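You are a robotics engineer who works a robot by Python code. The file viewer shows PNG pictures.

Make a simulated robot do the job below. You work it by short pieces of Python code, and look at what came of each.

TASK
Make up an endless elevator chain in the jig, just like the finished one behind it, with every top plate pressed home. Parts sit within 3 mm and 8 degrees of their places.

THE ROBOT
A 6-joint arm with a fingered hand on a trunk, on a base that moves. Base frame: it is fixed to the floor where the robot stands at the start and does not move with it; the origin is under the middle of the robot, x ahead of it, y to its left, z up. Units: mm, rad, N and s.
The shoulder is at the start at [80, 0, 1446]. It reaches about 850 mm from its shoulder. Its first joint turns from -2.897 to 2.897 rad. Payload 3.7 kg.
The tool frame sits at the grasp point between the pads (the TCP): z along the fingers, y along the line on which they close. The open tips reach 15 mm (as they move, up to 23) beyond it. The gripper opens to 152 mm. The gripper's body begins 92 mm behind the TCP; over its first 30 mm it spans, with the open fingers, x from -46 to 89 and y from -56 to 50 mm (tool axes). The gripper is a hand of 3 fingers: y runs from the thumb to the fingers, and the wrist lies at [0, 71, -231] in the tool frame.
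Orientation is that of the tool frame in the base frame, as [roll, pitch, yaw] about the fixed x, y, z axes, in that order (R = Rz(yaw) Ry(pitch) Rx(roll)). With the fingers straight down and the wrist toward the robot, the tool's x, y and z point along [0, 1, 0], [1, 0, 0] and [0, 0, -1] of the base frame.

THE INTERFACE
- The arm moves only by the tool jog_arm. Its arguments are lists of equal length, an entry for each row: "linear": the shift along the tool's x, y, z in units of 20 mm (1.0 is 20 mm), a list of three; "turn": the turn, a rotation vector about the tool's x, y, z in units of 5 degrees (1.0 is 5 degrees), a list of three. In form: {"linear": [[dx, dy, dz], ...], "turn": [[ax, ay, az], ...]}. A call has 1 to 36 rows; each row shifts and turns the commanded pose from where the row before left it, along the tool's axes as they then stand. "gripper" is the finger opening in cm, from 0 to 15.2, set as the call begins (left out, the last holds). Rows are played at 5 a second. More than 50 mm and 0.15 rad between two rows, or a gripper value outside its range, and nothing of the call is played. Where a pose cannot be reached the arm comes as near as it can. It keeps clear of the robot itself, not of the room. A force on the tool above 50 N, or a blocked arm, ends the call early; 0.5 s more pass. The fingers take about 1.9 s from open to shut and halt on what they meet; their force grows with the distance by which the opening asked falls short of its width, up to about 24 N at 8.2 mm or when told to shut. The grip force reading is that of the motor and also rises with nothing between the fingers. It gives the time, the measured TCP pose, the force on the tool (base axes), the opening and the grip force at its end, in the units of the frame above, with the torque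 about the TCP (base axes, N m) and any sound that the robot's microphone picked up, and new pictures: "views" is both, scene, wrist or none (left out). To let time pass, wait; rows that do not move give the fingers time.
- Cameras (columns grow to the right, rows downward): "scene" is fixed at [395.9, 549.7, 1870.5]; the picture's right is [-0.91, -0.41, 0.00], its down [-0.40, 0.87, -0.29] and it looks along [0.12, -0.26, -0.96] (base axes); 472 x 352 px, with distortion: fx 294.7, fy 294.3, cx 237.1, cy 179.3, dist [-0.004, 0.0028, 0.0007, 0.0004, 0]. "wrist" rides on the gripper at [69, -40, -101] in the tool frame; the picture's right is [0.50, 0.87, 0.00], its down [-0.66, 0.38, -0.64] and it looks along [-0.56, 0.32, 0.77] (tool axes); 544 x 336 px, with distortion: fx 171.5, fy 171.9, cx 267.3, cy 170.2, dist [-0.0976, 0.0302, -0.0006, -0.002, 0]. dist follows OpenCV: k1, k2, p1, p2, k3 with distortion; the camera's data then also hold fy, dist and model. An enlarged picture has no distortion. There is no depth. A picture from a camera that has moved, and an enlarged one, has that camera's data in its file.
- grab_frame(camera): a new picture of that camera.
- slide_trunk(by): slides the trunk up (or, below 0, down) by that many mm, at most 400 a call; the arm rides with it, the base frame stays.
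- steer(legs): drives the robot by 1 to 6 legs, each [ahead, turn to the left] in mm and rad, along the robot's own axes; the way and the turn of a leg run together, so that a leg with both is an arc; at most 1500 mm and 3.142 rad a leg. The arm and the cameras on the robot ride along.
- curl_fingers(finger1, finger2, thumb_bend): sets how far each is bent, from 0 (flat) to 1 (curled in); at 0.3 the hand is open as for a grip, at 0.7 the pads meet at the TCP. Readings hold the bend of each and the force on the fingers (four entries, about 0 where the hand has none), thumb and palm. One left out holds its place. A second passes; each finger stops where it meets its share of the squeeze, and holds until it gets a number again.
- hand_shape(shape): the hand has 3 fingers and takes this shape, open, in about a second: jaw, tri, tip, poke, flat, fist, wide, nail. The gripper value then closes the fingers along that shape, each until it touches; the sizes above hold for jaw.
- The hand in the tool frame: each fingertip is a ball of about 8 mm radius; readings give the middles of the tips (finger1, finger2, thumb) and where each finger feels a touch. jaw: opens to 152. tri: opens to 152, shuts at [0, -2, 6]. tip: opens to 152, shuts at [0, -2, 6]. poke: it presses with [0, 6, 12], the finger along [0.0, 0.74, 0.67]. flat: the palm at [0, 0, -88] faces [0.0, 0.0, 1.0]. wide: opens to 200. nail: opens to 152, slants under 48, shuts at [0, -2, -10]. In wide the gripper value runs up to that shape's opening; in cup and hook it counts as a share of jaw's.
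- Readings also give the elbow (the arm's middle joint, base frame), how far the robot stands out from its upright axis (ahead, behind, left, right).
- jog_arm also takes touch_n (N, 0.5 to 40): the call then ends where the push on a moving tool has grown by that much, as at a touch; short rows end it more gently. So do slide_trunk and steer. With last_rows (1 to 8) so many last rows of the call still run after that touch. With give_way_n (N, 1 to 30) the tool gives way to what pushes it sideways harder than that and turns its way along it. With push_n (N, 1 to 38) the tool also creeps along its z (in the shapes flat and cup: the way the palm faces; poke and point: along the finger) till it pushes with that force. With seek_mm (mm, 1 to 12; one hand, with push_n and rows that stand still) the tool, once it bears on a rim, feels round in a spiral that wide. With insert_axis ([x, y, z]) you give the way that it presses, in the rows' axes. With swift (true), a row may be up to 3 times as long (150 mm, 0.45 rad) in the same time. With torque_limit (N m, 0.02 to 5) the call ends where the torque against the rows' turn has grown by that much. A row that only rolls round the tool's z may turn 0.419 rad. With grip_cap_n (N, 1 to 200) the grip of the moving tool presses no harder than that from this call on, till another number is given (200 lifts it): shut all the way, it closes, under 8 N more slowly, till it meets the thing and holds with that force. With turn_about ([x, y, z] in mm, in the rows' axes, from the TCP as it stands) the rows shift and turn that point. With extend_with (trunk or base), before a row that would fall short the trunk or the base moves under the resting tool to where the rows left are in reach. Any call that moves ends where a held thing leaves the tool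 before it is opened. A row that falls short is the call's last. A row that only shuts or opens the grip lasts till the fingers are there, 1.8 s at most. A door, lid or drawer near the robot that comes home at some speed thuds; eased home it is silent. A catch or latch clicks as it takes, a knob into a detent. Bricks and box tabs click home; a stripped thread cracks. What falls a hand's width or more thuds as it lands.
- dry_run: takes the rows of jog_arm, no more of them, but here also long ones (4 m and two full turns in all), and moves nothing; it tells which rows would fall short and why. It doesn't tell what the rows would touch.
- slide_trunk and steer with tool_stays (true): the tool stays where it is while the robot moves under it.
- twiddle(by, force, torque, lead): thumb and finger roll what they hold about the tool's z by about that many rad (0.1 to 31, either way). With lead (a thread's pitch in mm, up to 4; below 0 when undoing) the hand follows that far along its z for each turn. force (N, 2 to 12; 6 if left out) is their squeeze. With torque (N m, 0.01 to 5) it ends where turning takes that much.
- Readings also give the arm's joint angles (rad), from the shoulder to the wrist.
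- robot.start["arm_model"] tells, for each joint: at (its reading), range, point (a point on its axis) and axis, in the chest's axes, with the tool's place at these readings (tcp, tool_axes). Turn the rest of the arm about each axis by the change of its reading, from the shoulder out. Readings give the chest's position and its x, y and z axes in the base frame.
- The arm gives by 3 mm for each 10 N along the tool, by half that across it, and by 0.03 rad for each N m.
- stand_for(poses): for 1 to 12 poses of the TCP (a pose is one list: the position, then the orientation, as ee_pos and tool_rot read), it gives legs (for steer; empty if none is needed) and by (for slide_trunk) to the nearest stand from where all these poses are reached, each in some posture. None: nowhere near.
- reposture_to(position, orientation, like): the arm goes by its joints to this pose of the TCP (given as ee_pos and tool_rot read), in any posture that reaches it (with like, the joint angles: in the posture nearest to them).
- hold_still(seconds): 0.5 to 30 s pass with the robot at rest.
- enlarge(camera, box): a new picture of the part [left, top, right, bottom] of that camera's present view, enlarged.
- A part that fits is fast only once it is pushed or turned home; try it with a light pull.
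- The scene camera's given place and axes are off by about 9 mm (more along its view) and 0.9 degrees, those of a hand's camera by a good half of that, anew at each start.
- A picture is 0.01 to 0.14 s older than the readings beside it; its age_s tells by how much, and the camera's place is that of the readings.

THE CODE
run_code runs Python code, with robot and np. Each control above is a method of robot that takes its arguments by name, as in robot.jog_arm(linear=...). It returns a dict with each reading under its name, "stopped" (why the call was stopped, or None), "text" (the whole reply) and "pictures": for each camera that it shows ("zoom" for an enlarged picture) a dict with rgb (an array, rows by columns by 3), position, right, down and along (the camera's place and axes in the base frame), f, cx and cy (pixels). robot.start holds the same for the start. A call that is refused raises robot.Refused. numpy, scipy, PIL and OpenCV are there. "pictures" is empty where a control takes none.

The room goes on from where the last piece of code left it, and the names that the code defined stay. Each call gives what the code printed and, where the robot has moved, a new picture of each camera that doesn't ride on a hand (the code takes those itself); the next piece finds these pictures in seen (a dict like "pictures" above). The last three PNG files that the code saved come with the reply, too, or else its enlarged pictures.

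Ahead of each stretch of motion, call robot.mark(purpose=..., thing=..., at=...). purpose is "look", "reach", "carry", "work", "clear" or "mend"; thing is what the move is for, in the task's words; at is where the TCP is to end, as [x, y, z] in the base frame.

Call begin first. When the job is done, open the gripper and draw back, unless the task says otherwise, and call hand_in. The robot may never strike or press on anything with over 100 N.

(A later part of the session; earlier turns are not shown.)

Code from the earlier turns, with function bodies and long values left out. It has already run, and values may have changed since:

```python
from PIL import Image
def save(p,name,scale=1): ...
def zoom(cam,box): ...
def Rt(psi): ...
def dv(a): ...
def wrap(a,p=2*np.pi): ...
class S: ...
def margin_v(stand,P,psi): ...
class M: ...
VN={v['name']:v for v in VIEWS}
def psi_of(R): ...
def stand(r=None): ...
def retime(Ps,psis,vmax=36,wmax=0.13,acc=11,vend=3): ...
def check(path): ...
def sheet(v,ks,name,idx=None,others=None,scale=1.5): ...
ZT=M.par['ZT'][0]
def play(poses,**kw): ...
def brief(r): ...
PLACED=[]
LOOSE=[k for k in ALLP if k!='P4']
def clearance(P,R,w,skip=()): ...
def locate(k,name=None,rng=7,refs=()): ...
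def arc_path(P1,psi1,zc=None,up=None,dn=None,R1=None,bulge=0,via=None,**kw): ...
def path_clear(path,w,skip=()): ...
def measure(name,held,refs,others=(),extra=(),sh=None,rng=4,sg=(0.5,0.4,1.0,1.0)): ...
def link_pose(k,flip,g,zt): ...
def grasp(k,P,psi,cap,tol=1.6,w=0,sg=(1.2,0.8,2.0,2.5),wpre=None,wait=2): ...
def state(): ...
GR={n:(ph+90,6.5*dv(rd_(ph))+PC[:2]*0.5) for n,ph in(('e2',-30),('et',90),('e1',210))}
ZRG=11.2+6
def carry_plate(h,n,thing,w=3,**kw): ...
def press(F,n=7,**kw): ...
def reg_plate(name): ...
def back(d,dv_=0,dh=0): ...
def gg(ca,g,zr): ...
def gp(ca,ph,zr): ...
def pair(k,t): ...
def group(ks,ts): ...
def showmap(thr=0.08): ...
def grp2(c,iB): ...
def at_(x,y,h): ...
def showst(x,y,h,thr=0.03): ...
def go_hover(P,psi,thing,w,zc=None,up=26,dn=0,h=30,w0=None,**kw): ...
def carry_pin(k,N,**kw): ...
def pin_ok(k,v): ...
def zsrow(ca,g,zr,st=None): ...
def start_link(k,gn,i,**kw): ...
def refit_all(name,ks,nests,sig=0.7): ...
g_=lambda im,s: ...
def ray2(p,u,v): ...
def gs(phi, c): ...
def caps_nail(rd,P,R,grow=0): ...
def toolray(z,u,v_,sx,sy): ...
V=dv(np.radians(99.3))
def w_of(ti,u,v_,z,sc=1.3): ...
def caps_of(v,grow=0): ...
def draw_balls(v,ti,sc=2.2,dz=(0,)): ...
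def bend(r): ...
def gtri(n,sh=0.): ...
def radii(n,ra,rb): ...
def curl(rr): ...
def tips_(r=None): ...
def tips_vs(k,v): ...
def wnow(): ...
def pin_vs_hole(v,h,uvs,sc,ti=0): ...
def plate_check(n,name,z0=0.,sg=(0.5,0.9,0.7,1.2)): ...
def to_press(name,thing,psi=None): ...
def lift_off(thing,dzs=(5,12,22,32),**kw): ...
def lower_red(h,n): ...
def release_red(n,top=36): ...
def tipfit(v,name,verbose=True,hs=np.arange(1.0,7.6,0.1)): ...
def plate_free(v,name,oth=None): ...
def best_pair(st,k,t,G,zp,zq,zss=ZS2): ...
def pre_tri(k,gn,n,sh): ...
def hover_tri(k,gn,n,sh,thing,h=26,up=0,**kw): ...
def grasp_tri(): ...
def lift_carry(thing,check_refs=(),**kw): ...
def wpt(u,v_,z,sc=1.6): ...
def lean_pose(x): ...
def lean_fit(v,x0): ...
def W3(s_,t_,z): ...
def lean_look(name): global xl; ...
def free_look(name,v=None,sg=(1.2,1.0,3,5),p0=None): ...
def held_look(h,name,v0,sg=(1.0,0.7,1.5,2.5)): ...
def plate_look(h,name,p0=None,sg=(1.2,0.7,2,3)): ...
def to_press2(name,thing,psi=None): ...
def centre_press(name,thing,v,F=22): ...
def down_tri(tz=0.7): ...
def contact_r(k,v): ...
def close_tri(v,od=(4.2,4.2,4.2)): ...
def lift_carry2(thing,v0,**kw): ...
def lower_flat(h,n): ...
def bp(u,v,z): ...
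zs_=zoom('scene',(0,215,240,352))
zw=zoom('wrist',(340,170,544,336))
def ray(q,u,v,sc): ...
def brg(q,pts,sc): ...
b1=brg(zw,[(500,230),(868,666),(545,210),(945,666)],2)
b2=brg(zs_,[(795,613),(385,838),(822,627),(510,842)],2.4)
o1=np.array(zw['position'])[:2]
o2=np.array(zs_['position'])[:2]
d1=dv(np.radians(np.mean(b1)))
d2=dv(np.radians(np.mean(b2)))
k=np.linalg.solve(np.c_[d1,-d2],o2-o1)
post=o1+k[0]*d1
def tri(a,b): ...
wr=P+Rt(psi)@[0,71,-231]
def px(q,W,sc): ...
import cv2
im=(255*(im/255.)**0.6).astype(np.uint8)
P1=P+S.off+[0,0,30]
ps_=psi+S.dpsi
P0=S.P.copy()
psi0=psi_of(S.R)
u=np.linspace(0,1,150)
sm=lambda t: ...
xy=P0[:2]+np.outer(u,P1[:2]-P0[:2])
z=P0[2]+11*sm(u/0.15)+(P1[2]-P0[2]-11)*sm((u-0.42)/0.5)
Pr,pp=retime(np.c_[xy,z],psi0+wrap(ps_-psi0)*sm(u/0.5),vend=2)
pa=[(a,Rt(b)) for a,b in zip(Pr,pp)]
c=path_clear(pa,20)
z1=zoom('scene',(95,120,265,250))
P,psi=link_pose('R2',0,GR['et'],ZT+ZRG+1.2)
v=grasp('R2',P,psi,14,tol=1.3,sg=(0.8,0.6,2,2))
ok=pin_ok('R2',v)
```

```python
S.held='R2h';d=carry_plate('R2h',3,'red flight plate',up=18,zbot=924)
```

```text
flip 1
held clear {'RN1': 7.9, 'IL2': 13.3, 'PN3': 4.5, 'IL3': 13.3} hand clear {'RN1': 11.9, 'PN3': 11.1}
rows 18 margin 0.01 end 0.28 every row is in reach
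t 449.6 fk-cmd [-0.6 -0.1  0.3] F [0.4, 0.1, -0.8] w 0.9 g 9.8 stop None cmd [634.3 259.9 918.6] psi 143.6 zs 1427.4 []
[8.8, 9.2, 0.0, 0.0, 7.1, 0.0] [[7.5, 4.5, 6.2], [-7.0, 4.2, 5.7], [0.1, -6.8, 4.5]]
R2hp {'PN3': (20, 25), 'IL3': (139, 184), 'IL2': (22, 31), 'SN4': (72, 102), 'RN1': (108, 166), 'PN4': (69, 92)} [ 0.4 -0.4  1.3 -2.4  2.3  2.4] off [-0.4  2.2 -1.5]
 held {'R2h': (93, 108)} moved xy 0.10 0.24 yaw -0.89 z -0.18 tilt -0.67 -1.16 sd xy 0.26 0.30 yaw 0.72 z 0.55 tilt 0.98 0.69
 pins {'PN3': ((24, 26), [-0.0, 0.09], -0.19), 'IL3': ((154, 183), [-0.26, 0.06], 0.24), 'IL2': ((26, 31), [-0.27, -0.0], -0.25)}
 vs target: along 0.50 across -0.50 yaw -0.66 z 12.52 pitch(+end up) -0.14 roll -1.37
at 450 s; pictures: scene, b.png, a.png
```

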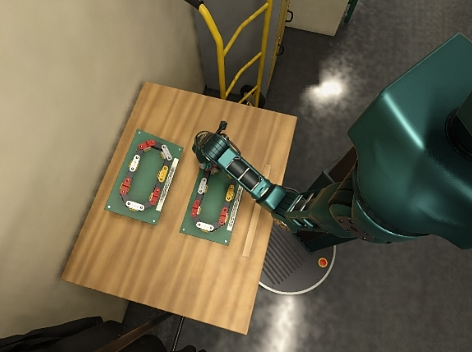

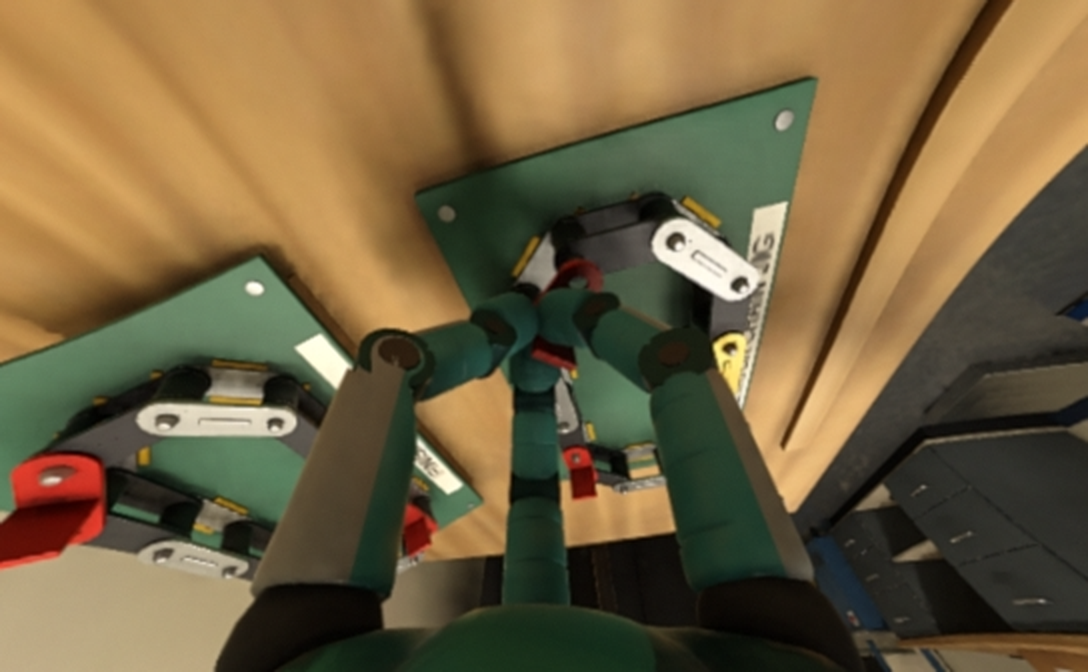

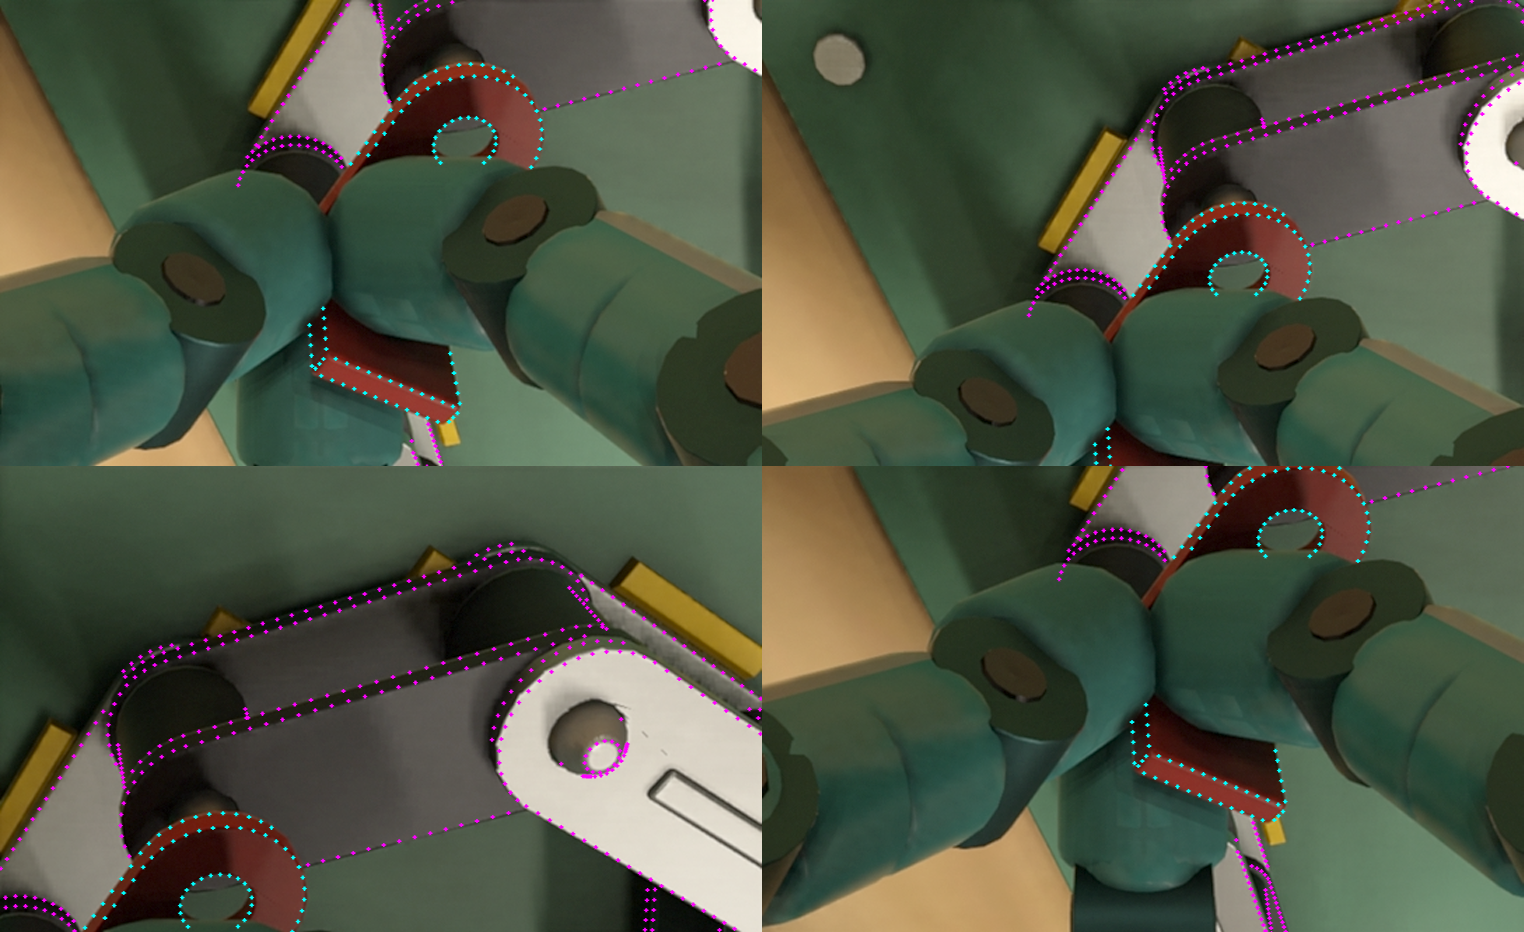

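```python
vv=VN['R2hp'];plate_free(vv,'SN4')
d=lower_red('R2h',3)
```

```text
{'SN4': (96, 101)}  vs target: along 0.66 across -0.08 yaw -0.22 z 0.45 pitch(+end up) -0.02 roll 0.04
SN4 R2hp protrusion, lateral, score, view angle [(5.3, 0.15, 7.0, 45), (5.4, -0.0, 7.1, 34)]
t 450.7 fk-cmd [-1.  -0.5  0.5] F [0.0, -0.2, 0.1] w 0.8 g 10.1 stop None cmd [633.9 259.6 913.7] psi 144.2 zs 1427.4 []
R2hs {'PN3': (23, 50), 'IL3': (146, 185), 'IL2': (20, 28), 'SN4': (86, 102), 'PN4': (72, 92), 'RN1': (104, 157)} [-0.4  1.1  1.  -2.9 -0.9  1.7] off [ 0.2  2.4 -1.5]
 held {'R2h': (86, 108)} moved xy 0.02 0.03 yaw -0.19 z -0.16 tilt -0.10 -0.01 sd xy 0.24 0.28 yaw 0.68 z 0.48 tilt 0.84 0.62
 pins {'PN3': ((25, 50), [-0.04, 0.1], -0.11), 'IL3': ((150, 184), [-0.21, 0.03], 0.0), 'IL2': ((21, 28), [-0.11, -0.07], -0.11)}
 vs target: along -0.52 across 0.18 yaw -0.05 z 7.57 pitch(+end up) -0.02 roll -0.14
t 452.2 fk-cmd [ 1.6 -2.5  1.2] F [-1.7, -0.7, 1.1] w 1.3 g 9.8 stop None cmd [634.4 259.9 907.4] psi 144.3 zs 1428.2 []
R2ht {'PN3': (24, 64), 'IL3': (154, 184), 'SN4': (74, 103), 'RN1': (108, 165), 'PN4': (69, 91)} [ 0.3  0.4 -0.5  1.   2.6  0.1] off [-0.7  2.6 -0.8]
 held {'R2h': (72, 89)} moved xy -0.77 -0.09 yaw 0.45 z 0.18 tilt -1.15 2.43 sd xy 0.27 0.30 yaw 0.72 z 0.45 tilt 0.89 0.66
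 pins {'PN3': ((22, 62), [-0.1, 0.03], -0.07), 'IL3': ((150, 183), [0.08, 0.19], 0.21), 'IL2': (None, [0.0, 0.0], 0.0)}
 vs target: along -0.06 across -0.37 yaw 0.42 z 0.93 pitch(+end up) -2.35 roll 1.25
 t 452.2 r [8.7 8.2 6.8] az [ 31. 149. -89.] z [6.2 5.7 4.5] bend [0.7, 0.7, 0.7] [10.4, 9.3, 0.1, 0.0, 7.2, 0.0] [[3.0, 5.1, 6.7], [-1.6, 4.0, 6.4], [-1.1, -1.3, 6.2]]
at 452 s; pictures: scene, a.png
```

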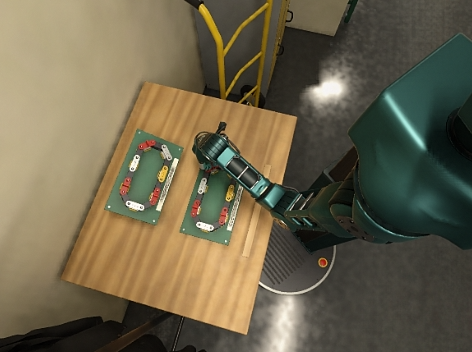

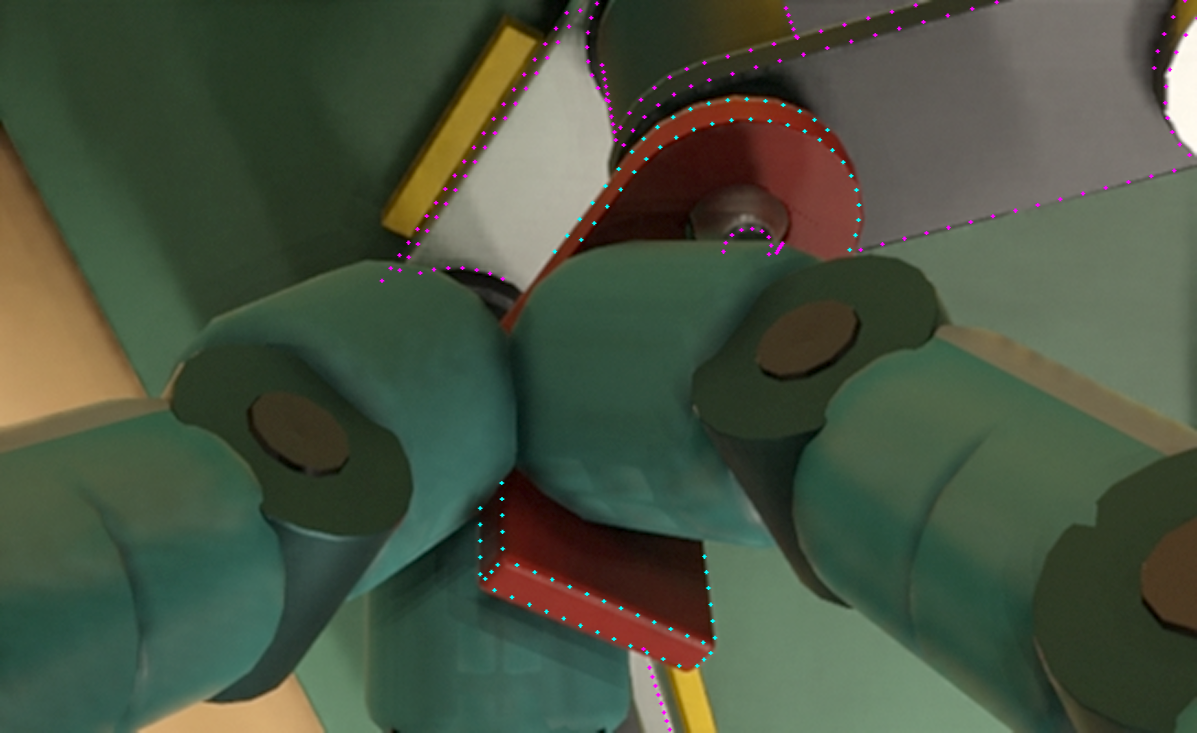

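```python
robot.mark(purpose='work',thing='red flight plate',at=(S.P-[0,0,1.5]).tolist())
r=press(22,n=8)
```

```text
dz -2.9 {'clock': 454.0, 'contact_force': [-4.5, -1.3, 21.4], 'mean force': [-3.18, -0.98, 17.0], 'moment': [0.04, 0.08, 0.0], 'finger forces': [23.9, 21.5, 0.0, 0.0, 12.2, 0.0], 'fingertips': [[8.1, 4.3, 4.8], [-6.1, 3.6, 5.5], [0.0, -5.6, 3.5]], 'touch': [[4.8, 3.1, 8.6], [-3.5, 3.3, 8.8], [0.7, -1.0, 4.1]], 'stopped': None} ['heard: snap']
at 454 s; pictures: scene
```

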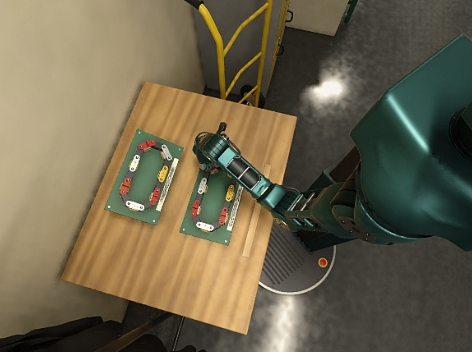

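```python
d=release_red(3);M.par['RN3'][:2]=M.par['PN3'][:2];reg_plate('RN3')
v=VN[list(VN)[-1]]
for nm in ('RN3','SN4'):
    try: plate_free(v,nm)
    except Exception as e: print(nm,e)
pw=robot.grab_frame(camera='wrist')['pictures']['wrist'];save(pw,'b.png',2)
```

```text
t 454.7 fk-cmd [0. 0. 0.] F [-1.4, -2.5, 5.4] w 3.7 g 14.1 stop None cmd [635.3 259.3 906.2] psi 144.3 zs 1428.2 []
t 457.9 fk-cmd [0. 0. 0.] F [1.0, -0.1, 0.2] w 20.3 g 0.0 stop None cmd [633.9 260.4 937.9] psi 144.2 zs 1427.3 []
{'SN4': (79, 101), 'PN4': (71, 91), 'RN1': (102, 154), 'PN3': (36, 91), 'IL3': (135, 173), 'IL2': (19, 76)} off [-0.4  2.2 -1.2]
{'RN3': (116, 155)} xy 0.07 0.24 yaw 0.25 z 0.35 tilt 0.32 0.35
 vs target: along -1.12 across -0.03 yaw 1.10 z 1.40 pitch(+end up) 0.08 roll -0.59
{'RN3': (114, 155)}  vs target: along -1.10 across -0.02 yaw 1.09 z 1.36 pitch(+end up) 0.09 roll -0.58
RN3 RN3r protrusion, lateral, score, view angle [(5.1, 0.15, 7.2, 29), (4.7, 0.3, 6.9, 38)]
{'SN4': (94, 101)}  vs target: along 0.55 across -0.06 yaw 0.26 z 0.48 pitch(+end up) -0.01 roll 0.04
SN4 RN3r protrusion, lateral, score, view angle [(5.3, -0.0, 7.2, 42), (5.5, 0.15, 7.1, 32)]
at 458 s; pictures: scene, a.png, b.png
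```

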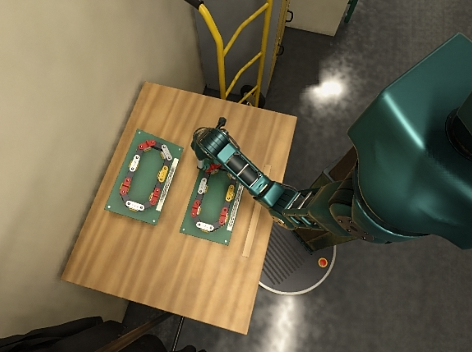

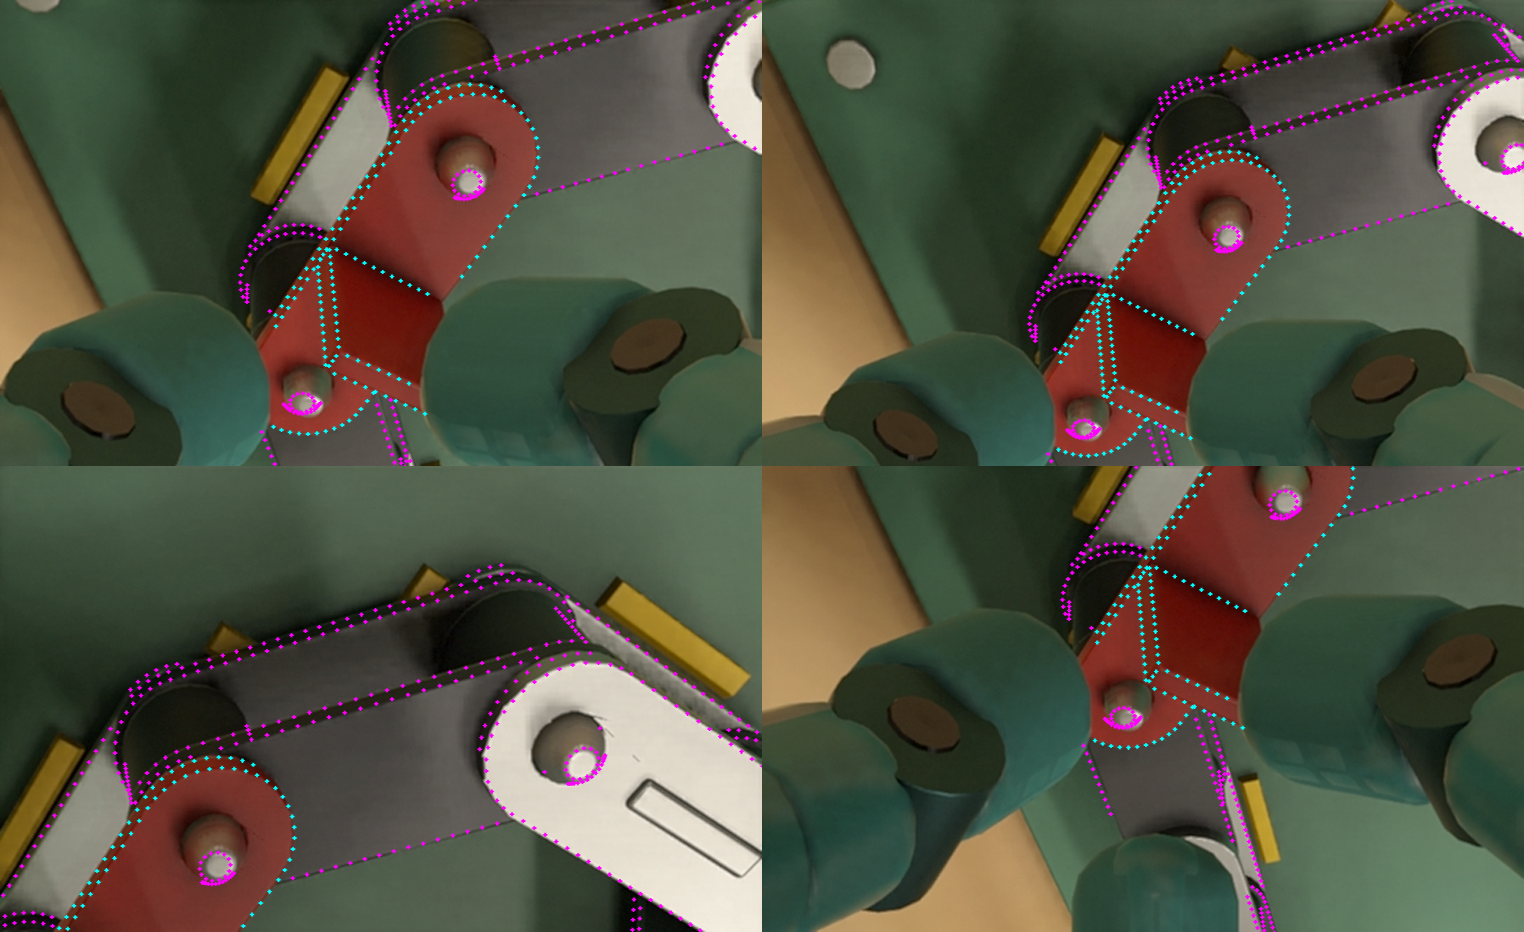

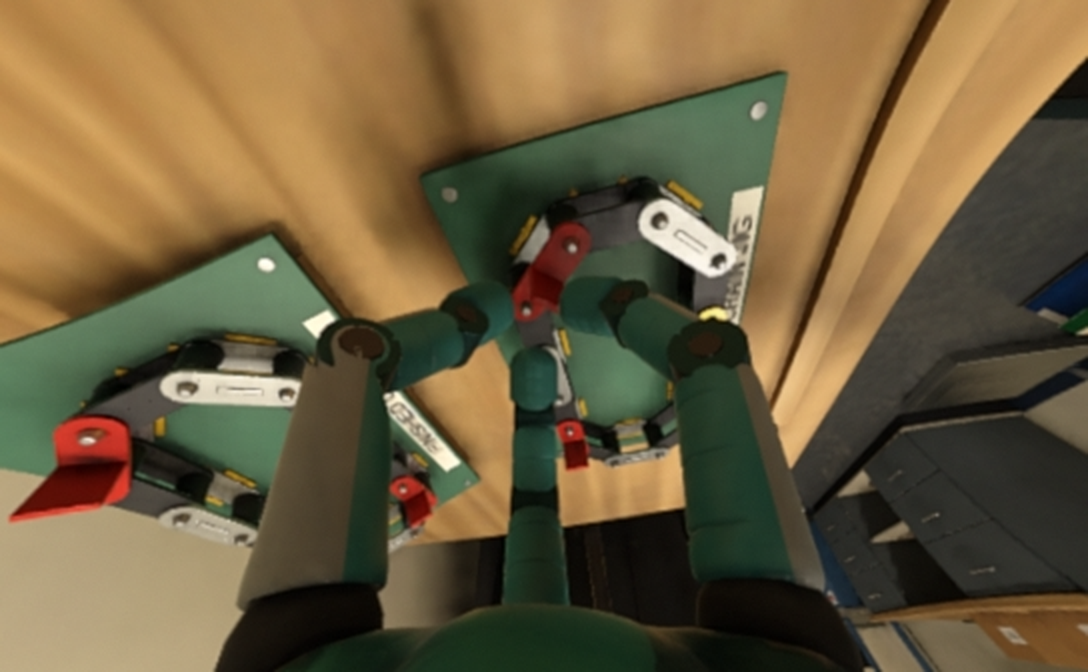

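```python
P1=np.array([590,190,1020.]);psi1=np.radians(138)
pa=arc_path(P1,psi1,zc=P1[2],up=25,dn=0,vend=3);print(path_clear(pa,60),margin_v(stand(),P1,psi1))
if check(pa):
    robot.mark(purpose='clear',thing='elevator chain',at=P1.tolist())
    r=play(pa,gripper=8.0,views='wrist');brief(r);save(r['pictures']['wrist'],'b.png',2)
    z1=zoom('scene',(95,120,265,250));save(z1,'c.png',2.4)
```

```text
{} (np.float64(0.0764933651749704), np.float64(2.8441359842711353))
rows 9 margin 0.08 end 0.08 every row is in reach
t 460.1 fk-cmd [ 0.   0.5 -0.9] F [-0.7, -0.2, -1.0] w 79.1 g 0.0 stop None cmd [ 590.  190. 1020.] psi 138.0 zs 1427.4 []
at 460 s; pictures: scene, b.png, c.png
```

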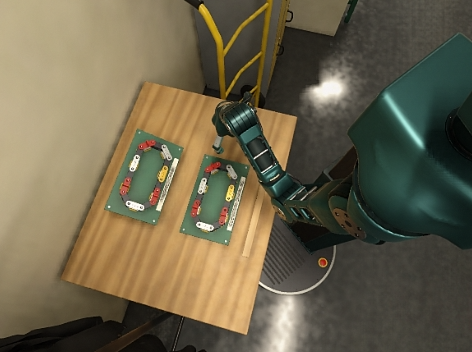

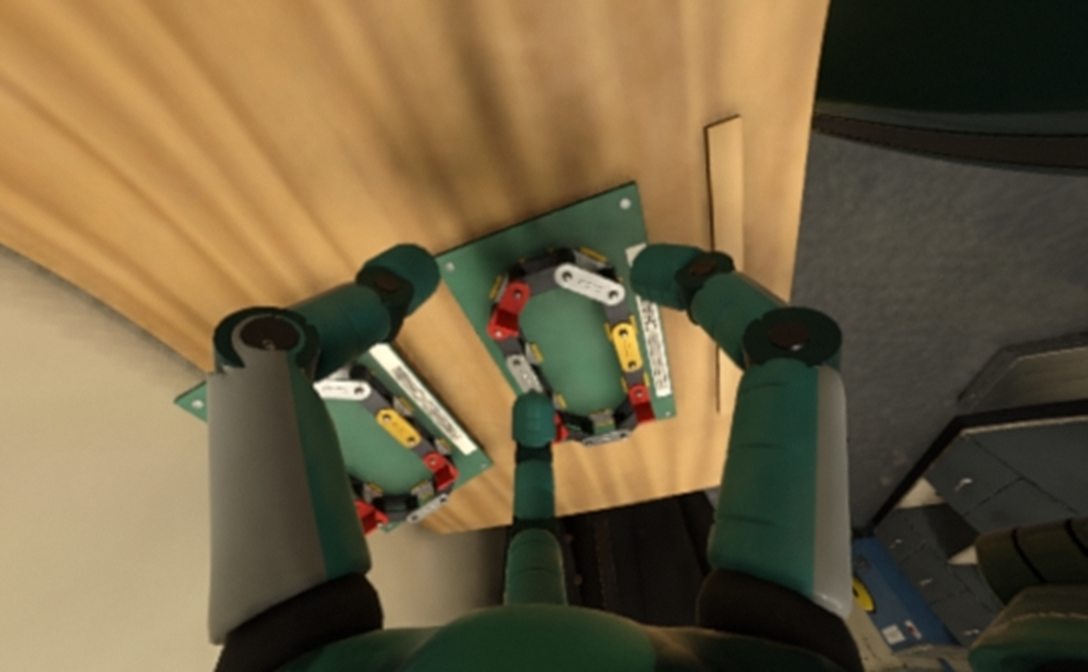

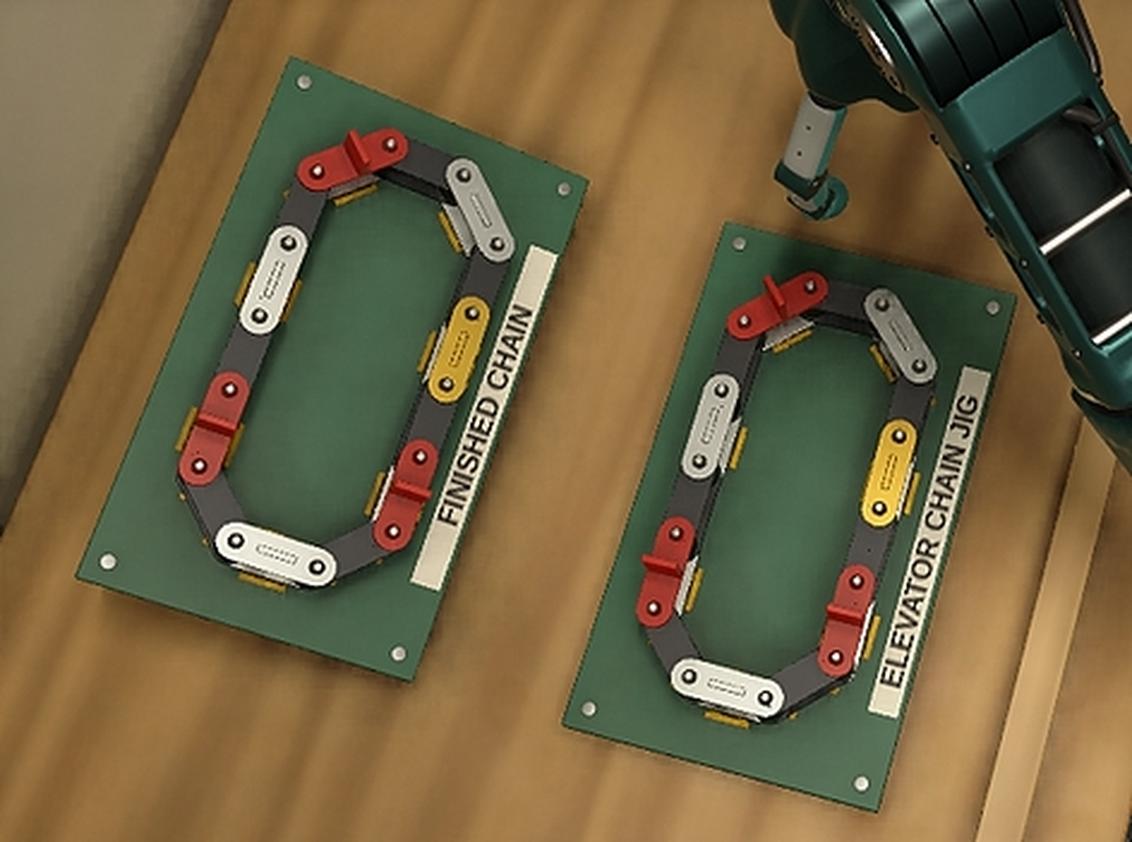

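```python
ks=['RN3','SN4','YN5','SN2','RN6','SN7','RN1']
v=measure('fin',None,['RN3','SN4','YN5','SN2','RN6','IL3','IL4','IL5','N3','N4','N5','N7'],PLACED,sh=ks,rng=5)
for nm in ks:
    try: plate_free(v,nm)
    except Exception as e: print(nm,e)
state();print(len(v['tiles']))
sheet(v,PLACED,'a.png',list(range(min(4,len(v['tiles'])))),scale=1.4)
za=zoom('scene',(102,125,188,226));zb=zoom('scene',(174,148,260,249))
Image.fromarray(np.hstack([cv2.resize(q['rgb'],None,fx=2.4,fy=2.4,interpolation=cv2.INTER_CUBIC) for q in (za,zb)])).save('c.png')
```

```text
finx {'RN3': (95, 176), 'SN4': (63, 123), 'YN5': (50, 104), 'SN2': (73, 102), 'RN6': (94, 133), 'IL3': (88, 180), 'IL4': (56, 97), 'IL5': (34, 42), 'N3': (6, 35), 'N4': (7, 28), 'N5': (35, 37), 'N7': (32, 45)} [ 0.1 -0.1  1.  -1.5 -1.1 -2.1] off [-0.7  2.2 -1.1]
{'RN3': (124, 176)}  vs target: along -0.17 across 0.03 yaw 0.74 z 0.27 pitch(+end up) 0.89 roll 0.41
RN3 finx protrusion, lateral, score, view angle [(4.9, -0.0, 7.4, 31), (4.8, 0.3, 7.4, 38)]
{'SN4': (115, 123)}  vs target: along 1.02 across -0.18 yaw 0.26 z 0.94 pitch(+end up) -0.08 roll 0.14
SN4 finx protrusion, lateral, score, view angle [(4.3, 0.15, 7.1, 35), (4.6, 0.15, 7.0, 30)]
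{'YN5': (102, 104)}  vs target: along 1.16 across 0.16 yaw 0.83 z 0.64 pitch(+end up) -0.13 roll -0.01
YN5 finx protrusion, lateral, score, view angle [(4.5, -0.0, 7.4, 46), (4.6, 0.3, 7.4, 41)]
{'SN2': (72, 102)}  vs target: along 0.34 across -0.18 yaw 0.29 z 0.21 pitch(+end up) 0.02 roll 0.05
SN2 finx protrusion, lateral, score, view angle [None, (4.3, 0.45, 6.5, 44)]
{'RN6': (104, 133)}  vs target: along -0.51 across 0.18 yaw 0.44 z -0.14 pitch(+end up) -1.01 roll 0.31
RN6 finx protrusion, lateral, score, view angle [None, (4.8, 0.15, 7.7, 50)]
{'SN7': (83, 125)}  vs target: along -0.44 across 0.15 yaw 0.06 z 0.38 pitch(+end up) -0.02 roll -0.27
SN7 finx protrusion, lateral, score, view angle [(4.3, 0.45, 6.6, 57), (4.4, 0.45, 6.3, 57)]
{'RN1': (48, 89)}  vs target: along 0.23 across -0.12 yaw -0.06 z 0.12 pitch(+end up) 0.84 roll 0.25
RN1 finx protrusion, lateral, score, view angle [None, None]
IL1 -0.12 0.80 0.18 | IL2 0.28 0.80 -0.26 | IL3 0.25 -0.31 0.79 | IL4 -0.26 -0.55 -0.74 | IL5 -0.13 -0.20 -0.60 | IL6 0.02 0.19 0.28 | IL7 0.18 -0.62 -0.02 | PN1 0.48 -0.25 1.03 | PN2 0.30 0.61 0.40 | PN3 -0.41 0.02 -1.68 | PN4 0.15 0.46 -0.07 | PN5 0.11 0.09 -0.07 | PN6 -0.05 -0.13 0.08 | PN7 -0.06 -0.42 -0.44 | RN1 0.65 -0.32 1.41 | RN3 -0.41 0.02 -0.58 | RN6 -0.05 -0.13 0.54 | SN2 0.30 0.61 0.27 | SN4 0.15 0.46 -0.16 | SN7 -0.06 -0.42 -0.44 | YN5 0.11 0.09 0.03 | 
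7
at 460 s; pictures: a.png
```

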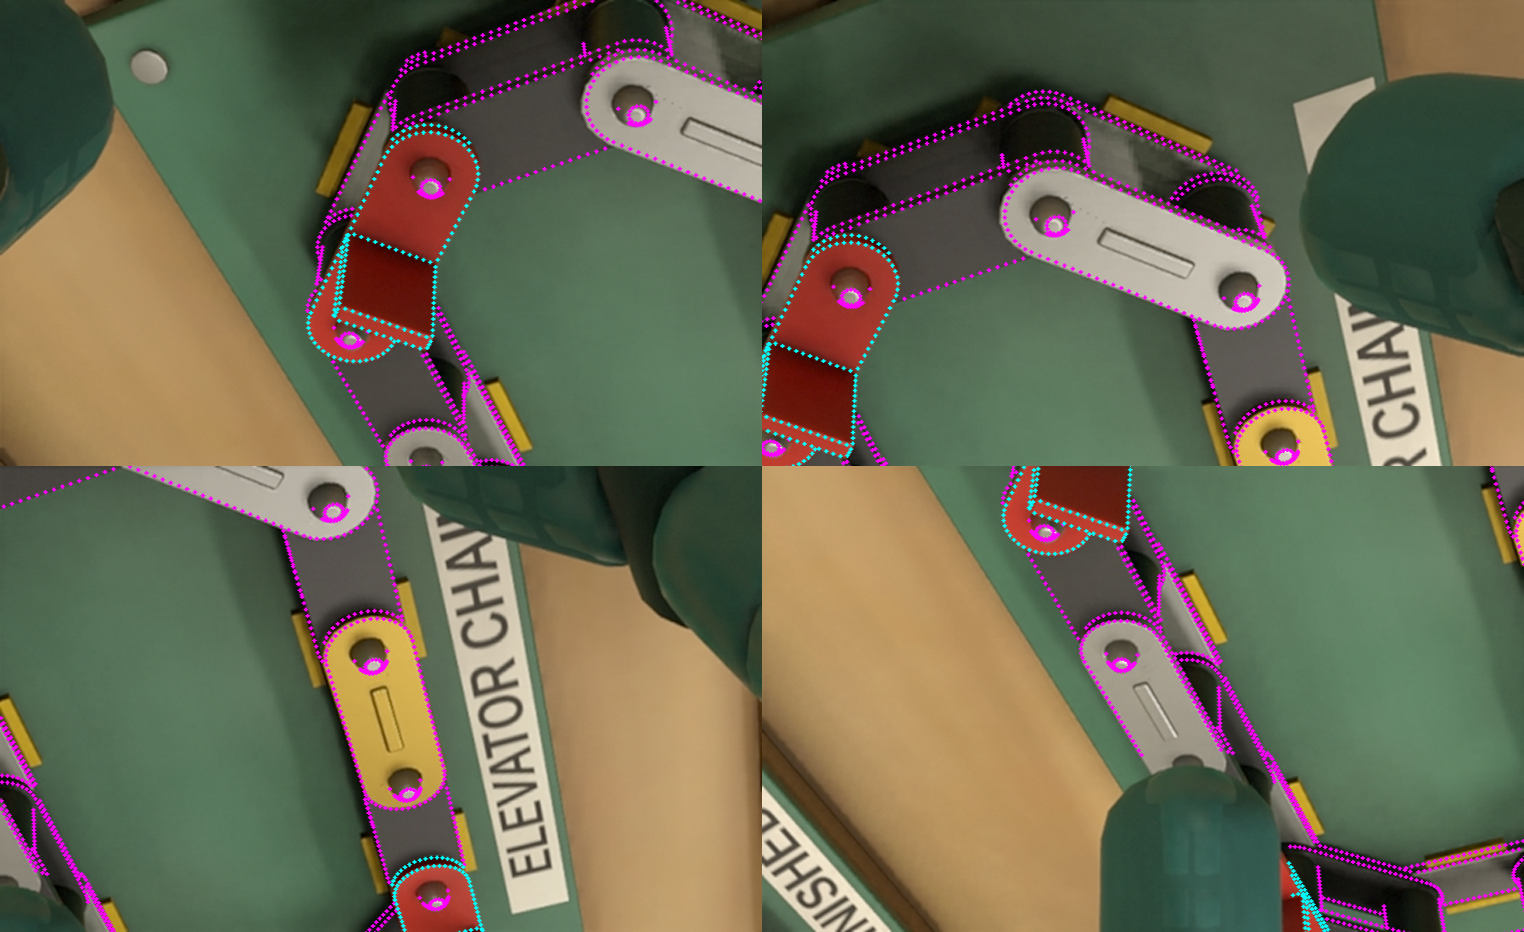

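```python
print(za['rgb'].shape,zb['rgb'].shape)
hh=min(za['rgb'].shape[0],zb['rgb'].shape[0])
Image.fromarray(np.hstack([cv2.resize(q['rgb'][:hh],None,fx=2.3,fy=2.3,interpolation=cv2.INTER_CUBIC) for q in (za,zb)])).save('d.png');print(S.last['grip_width'],S.last['contact_force'])
```

```text
(351, 472, 3) (351, 472, 3)
79.1 [-0.7, -0.2, -1.0]
at 460 s; pictures: none, as the robot has not moved
```

View /workdir/runs/start0/d.png

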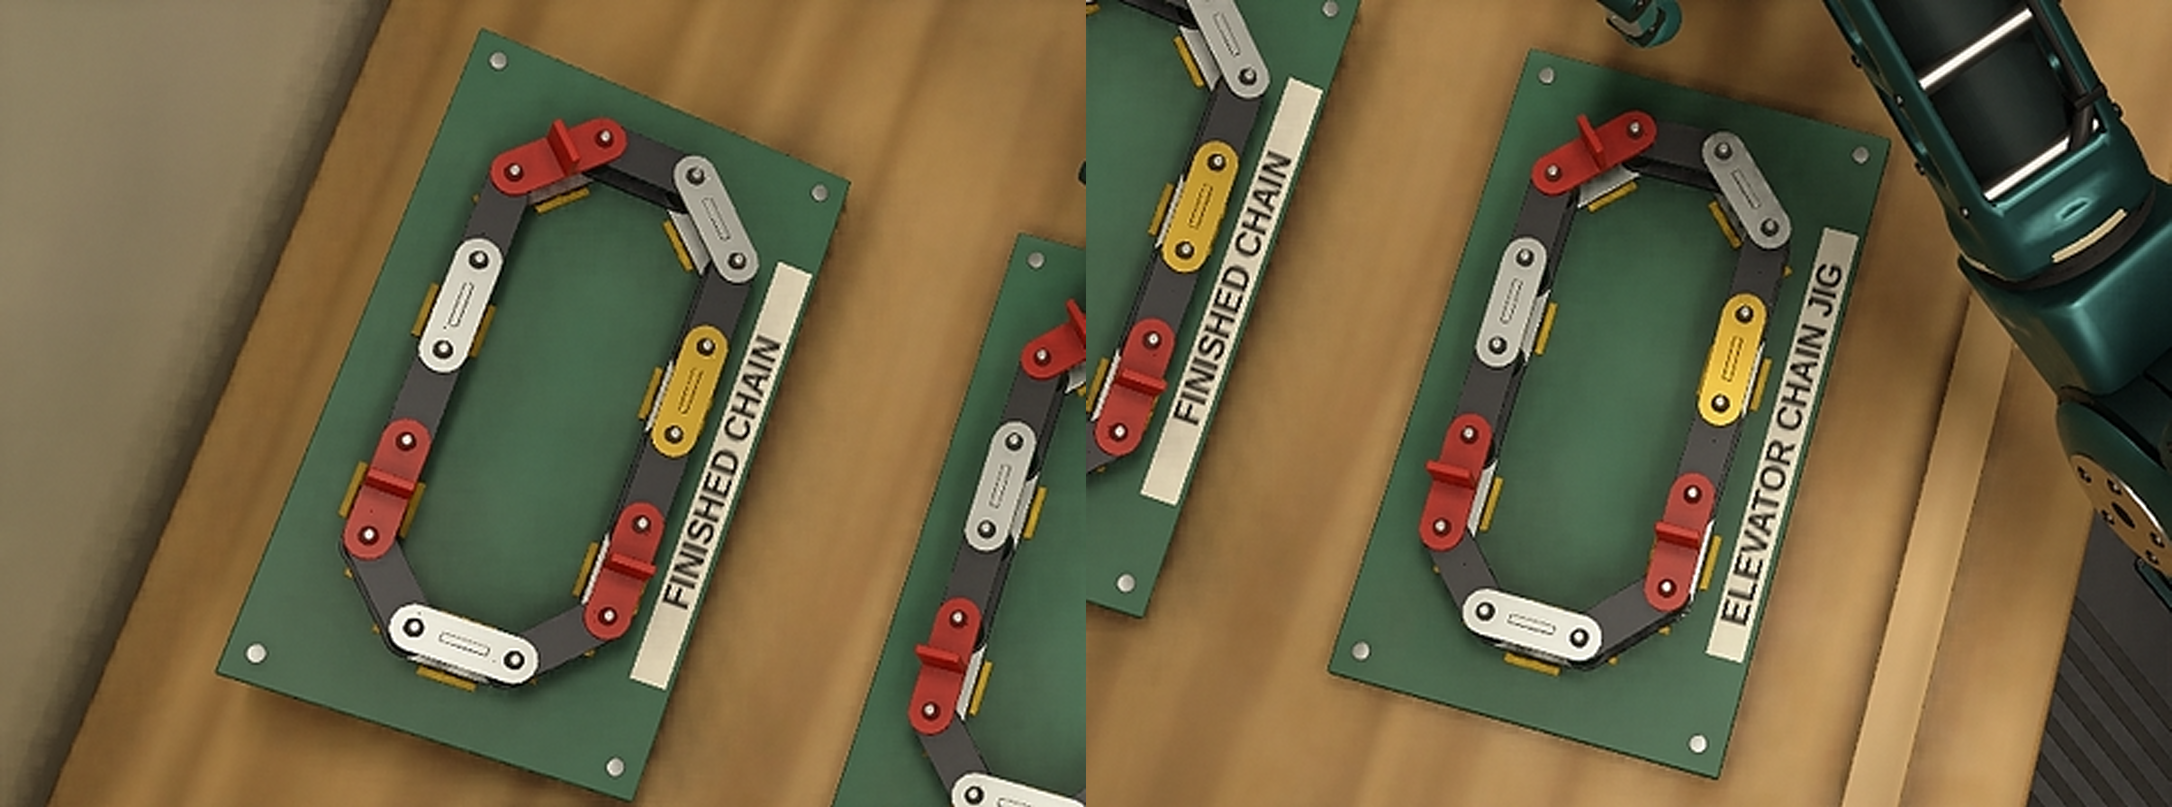

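Request:
hand_in()

```text
Handed in.
```

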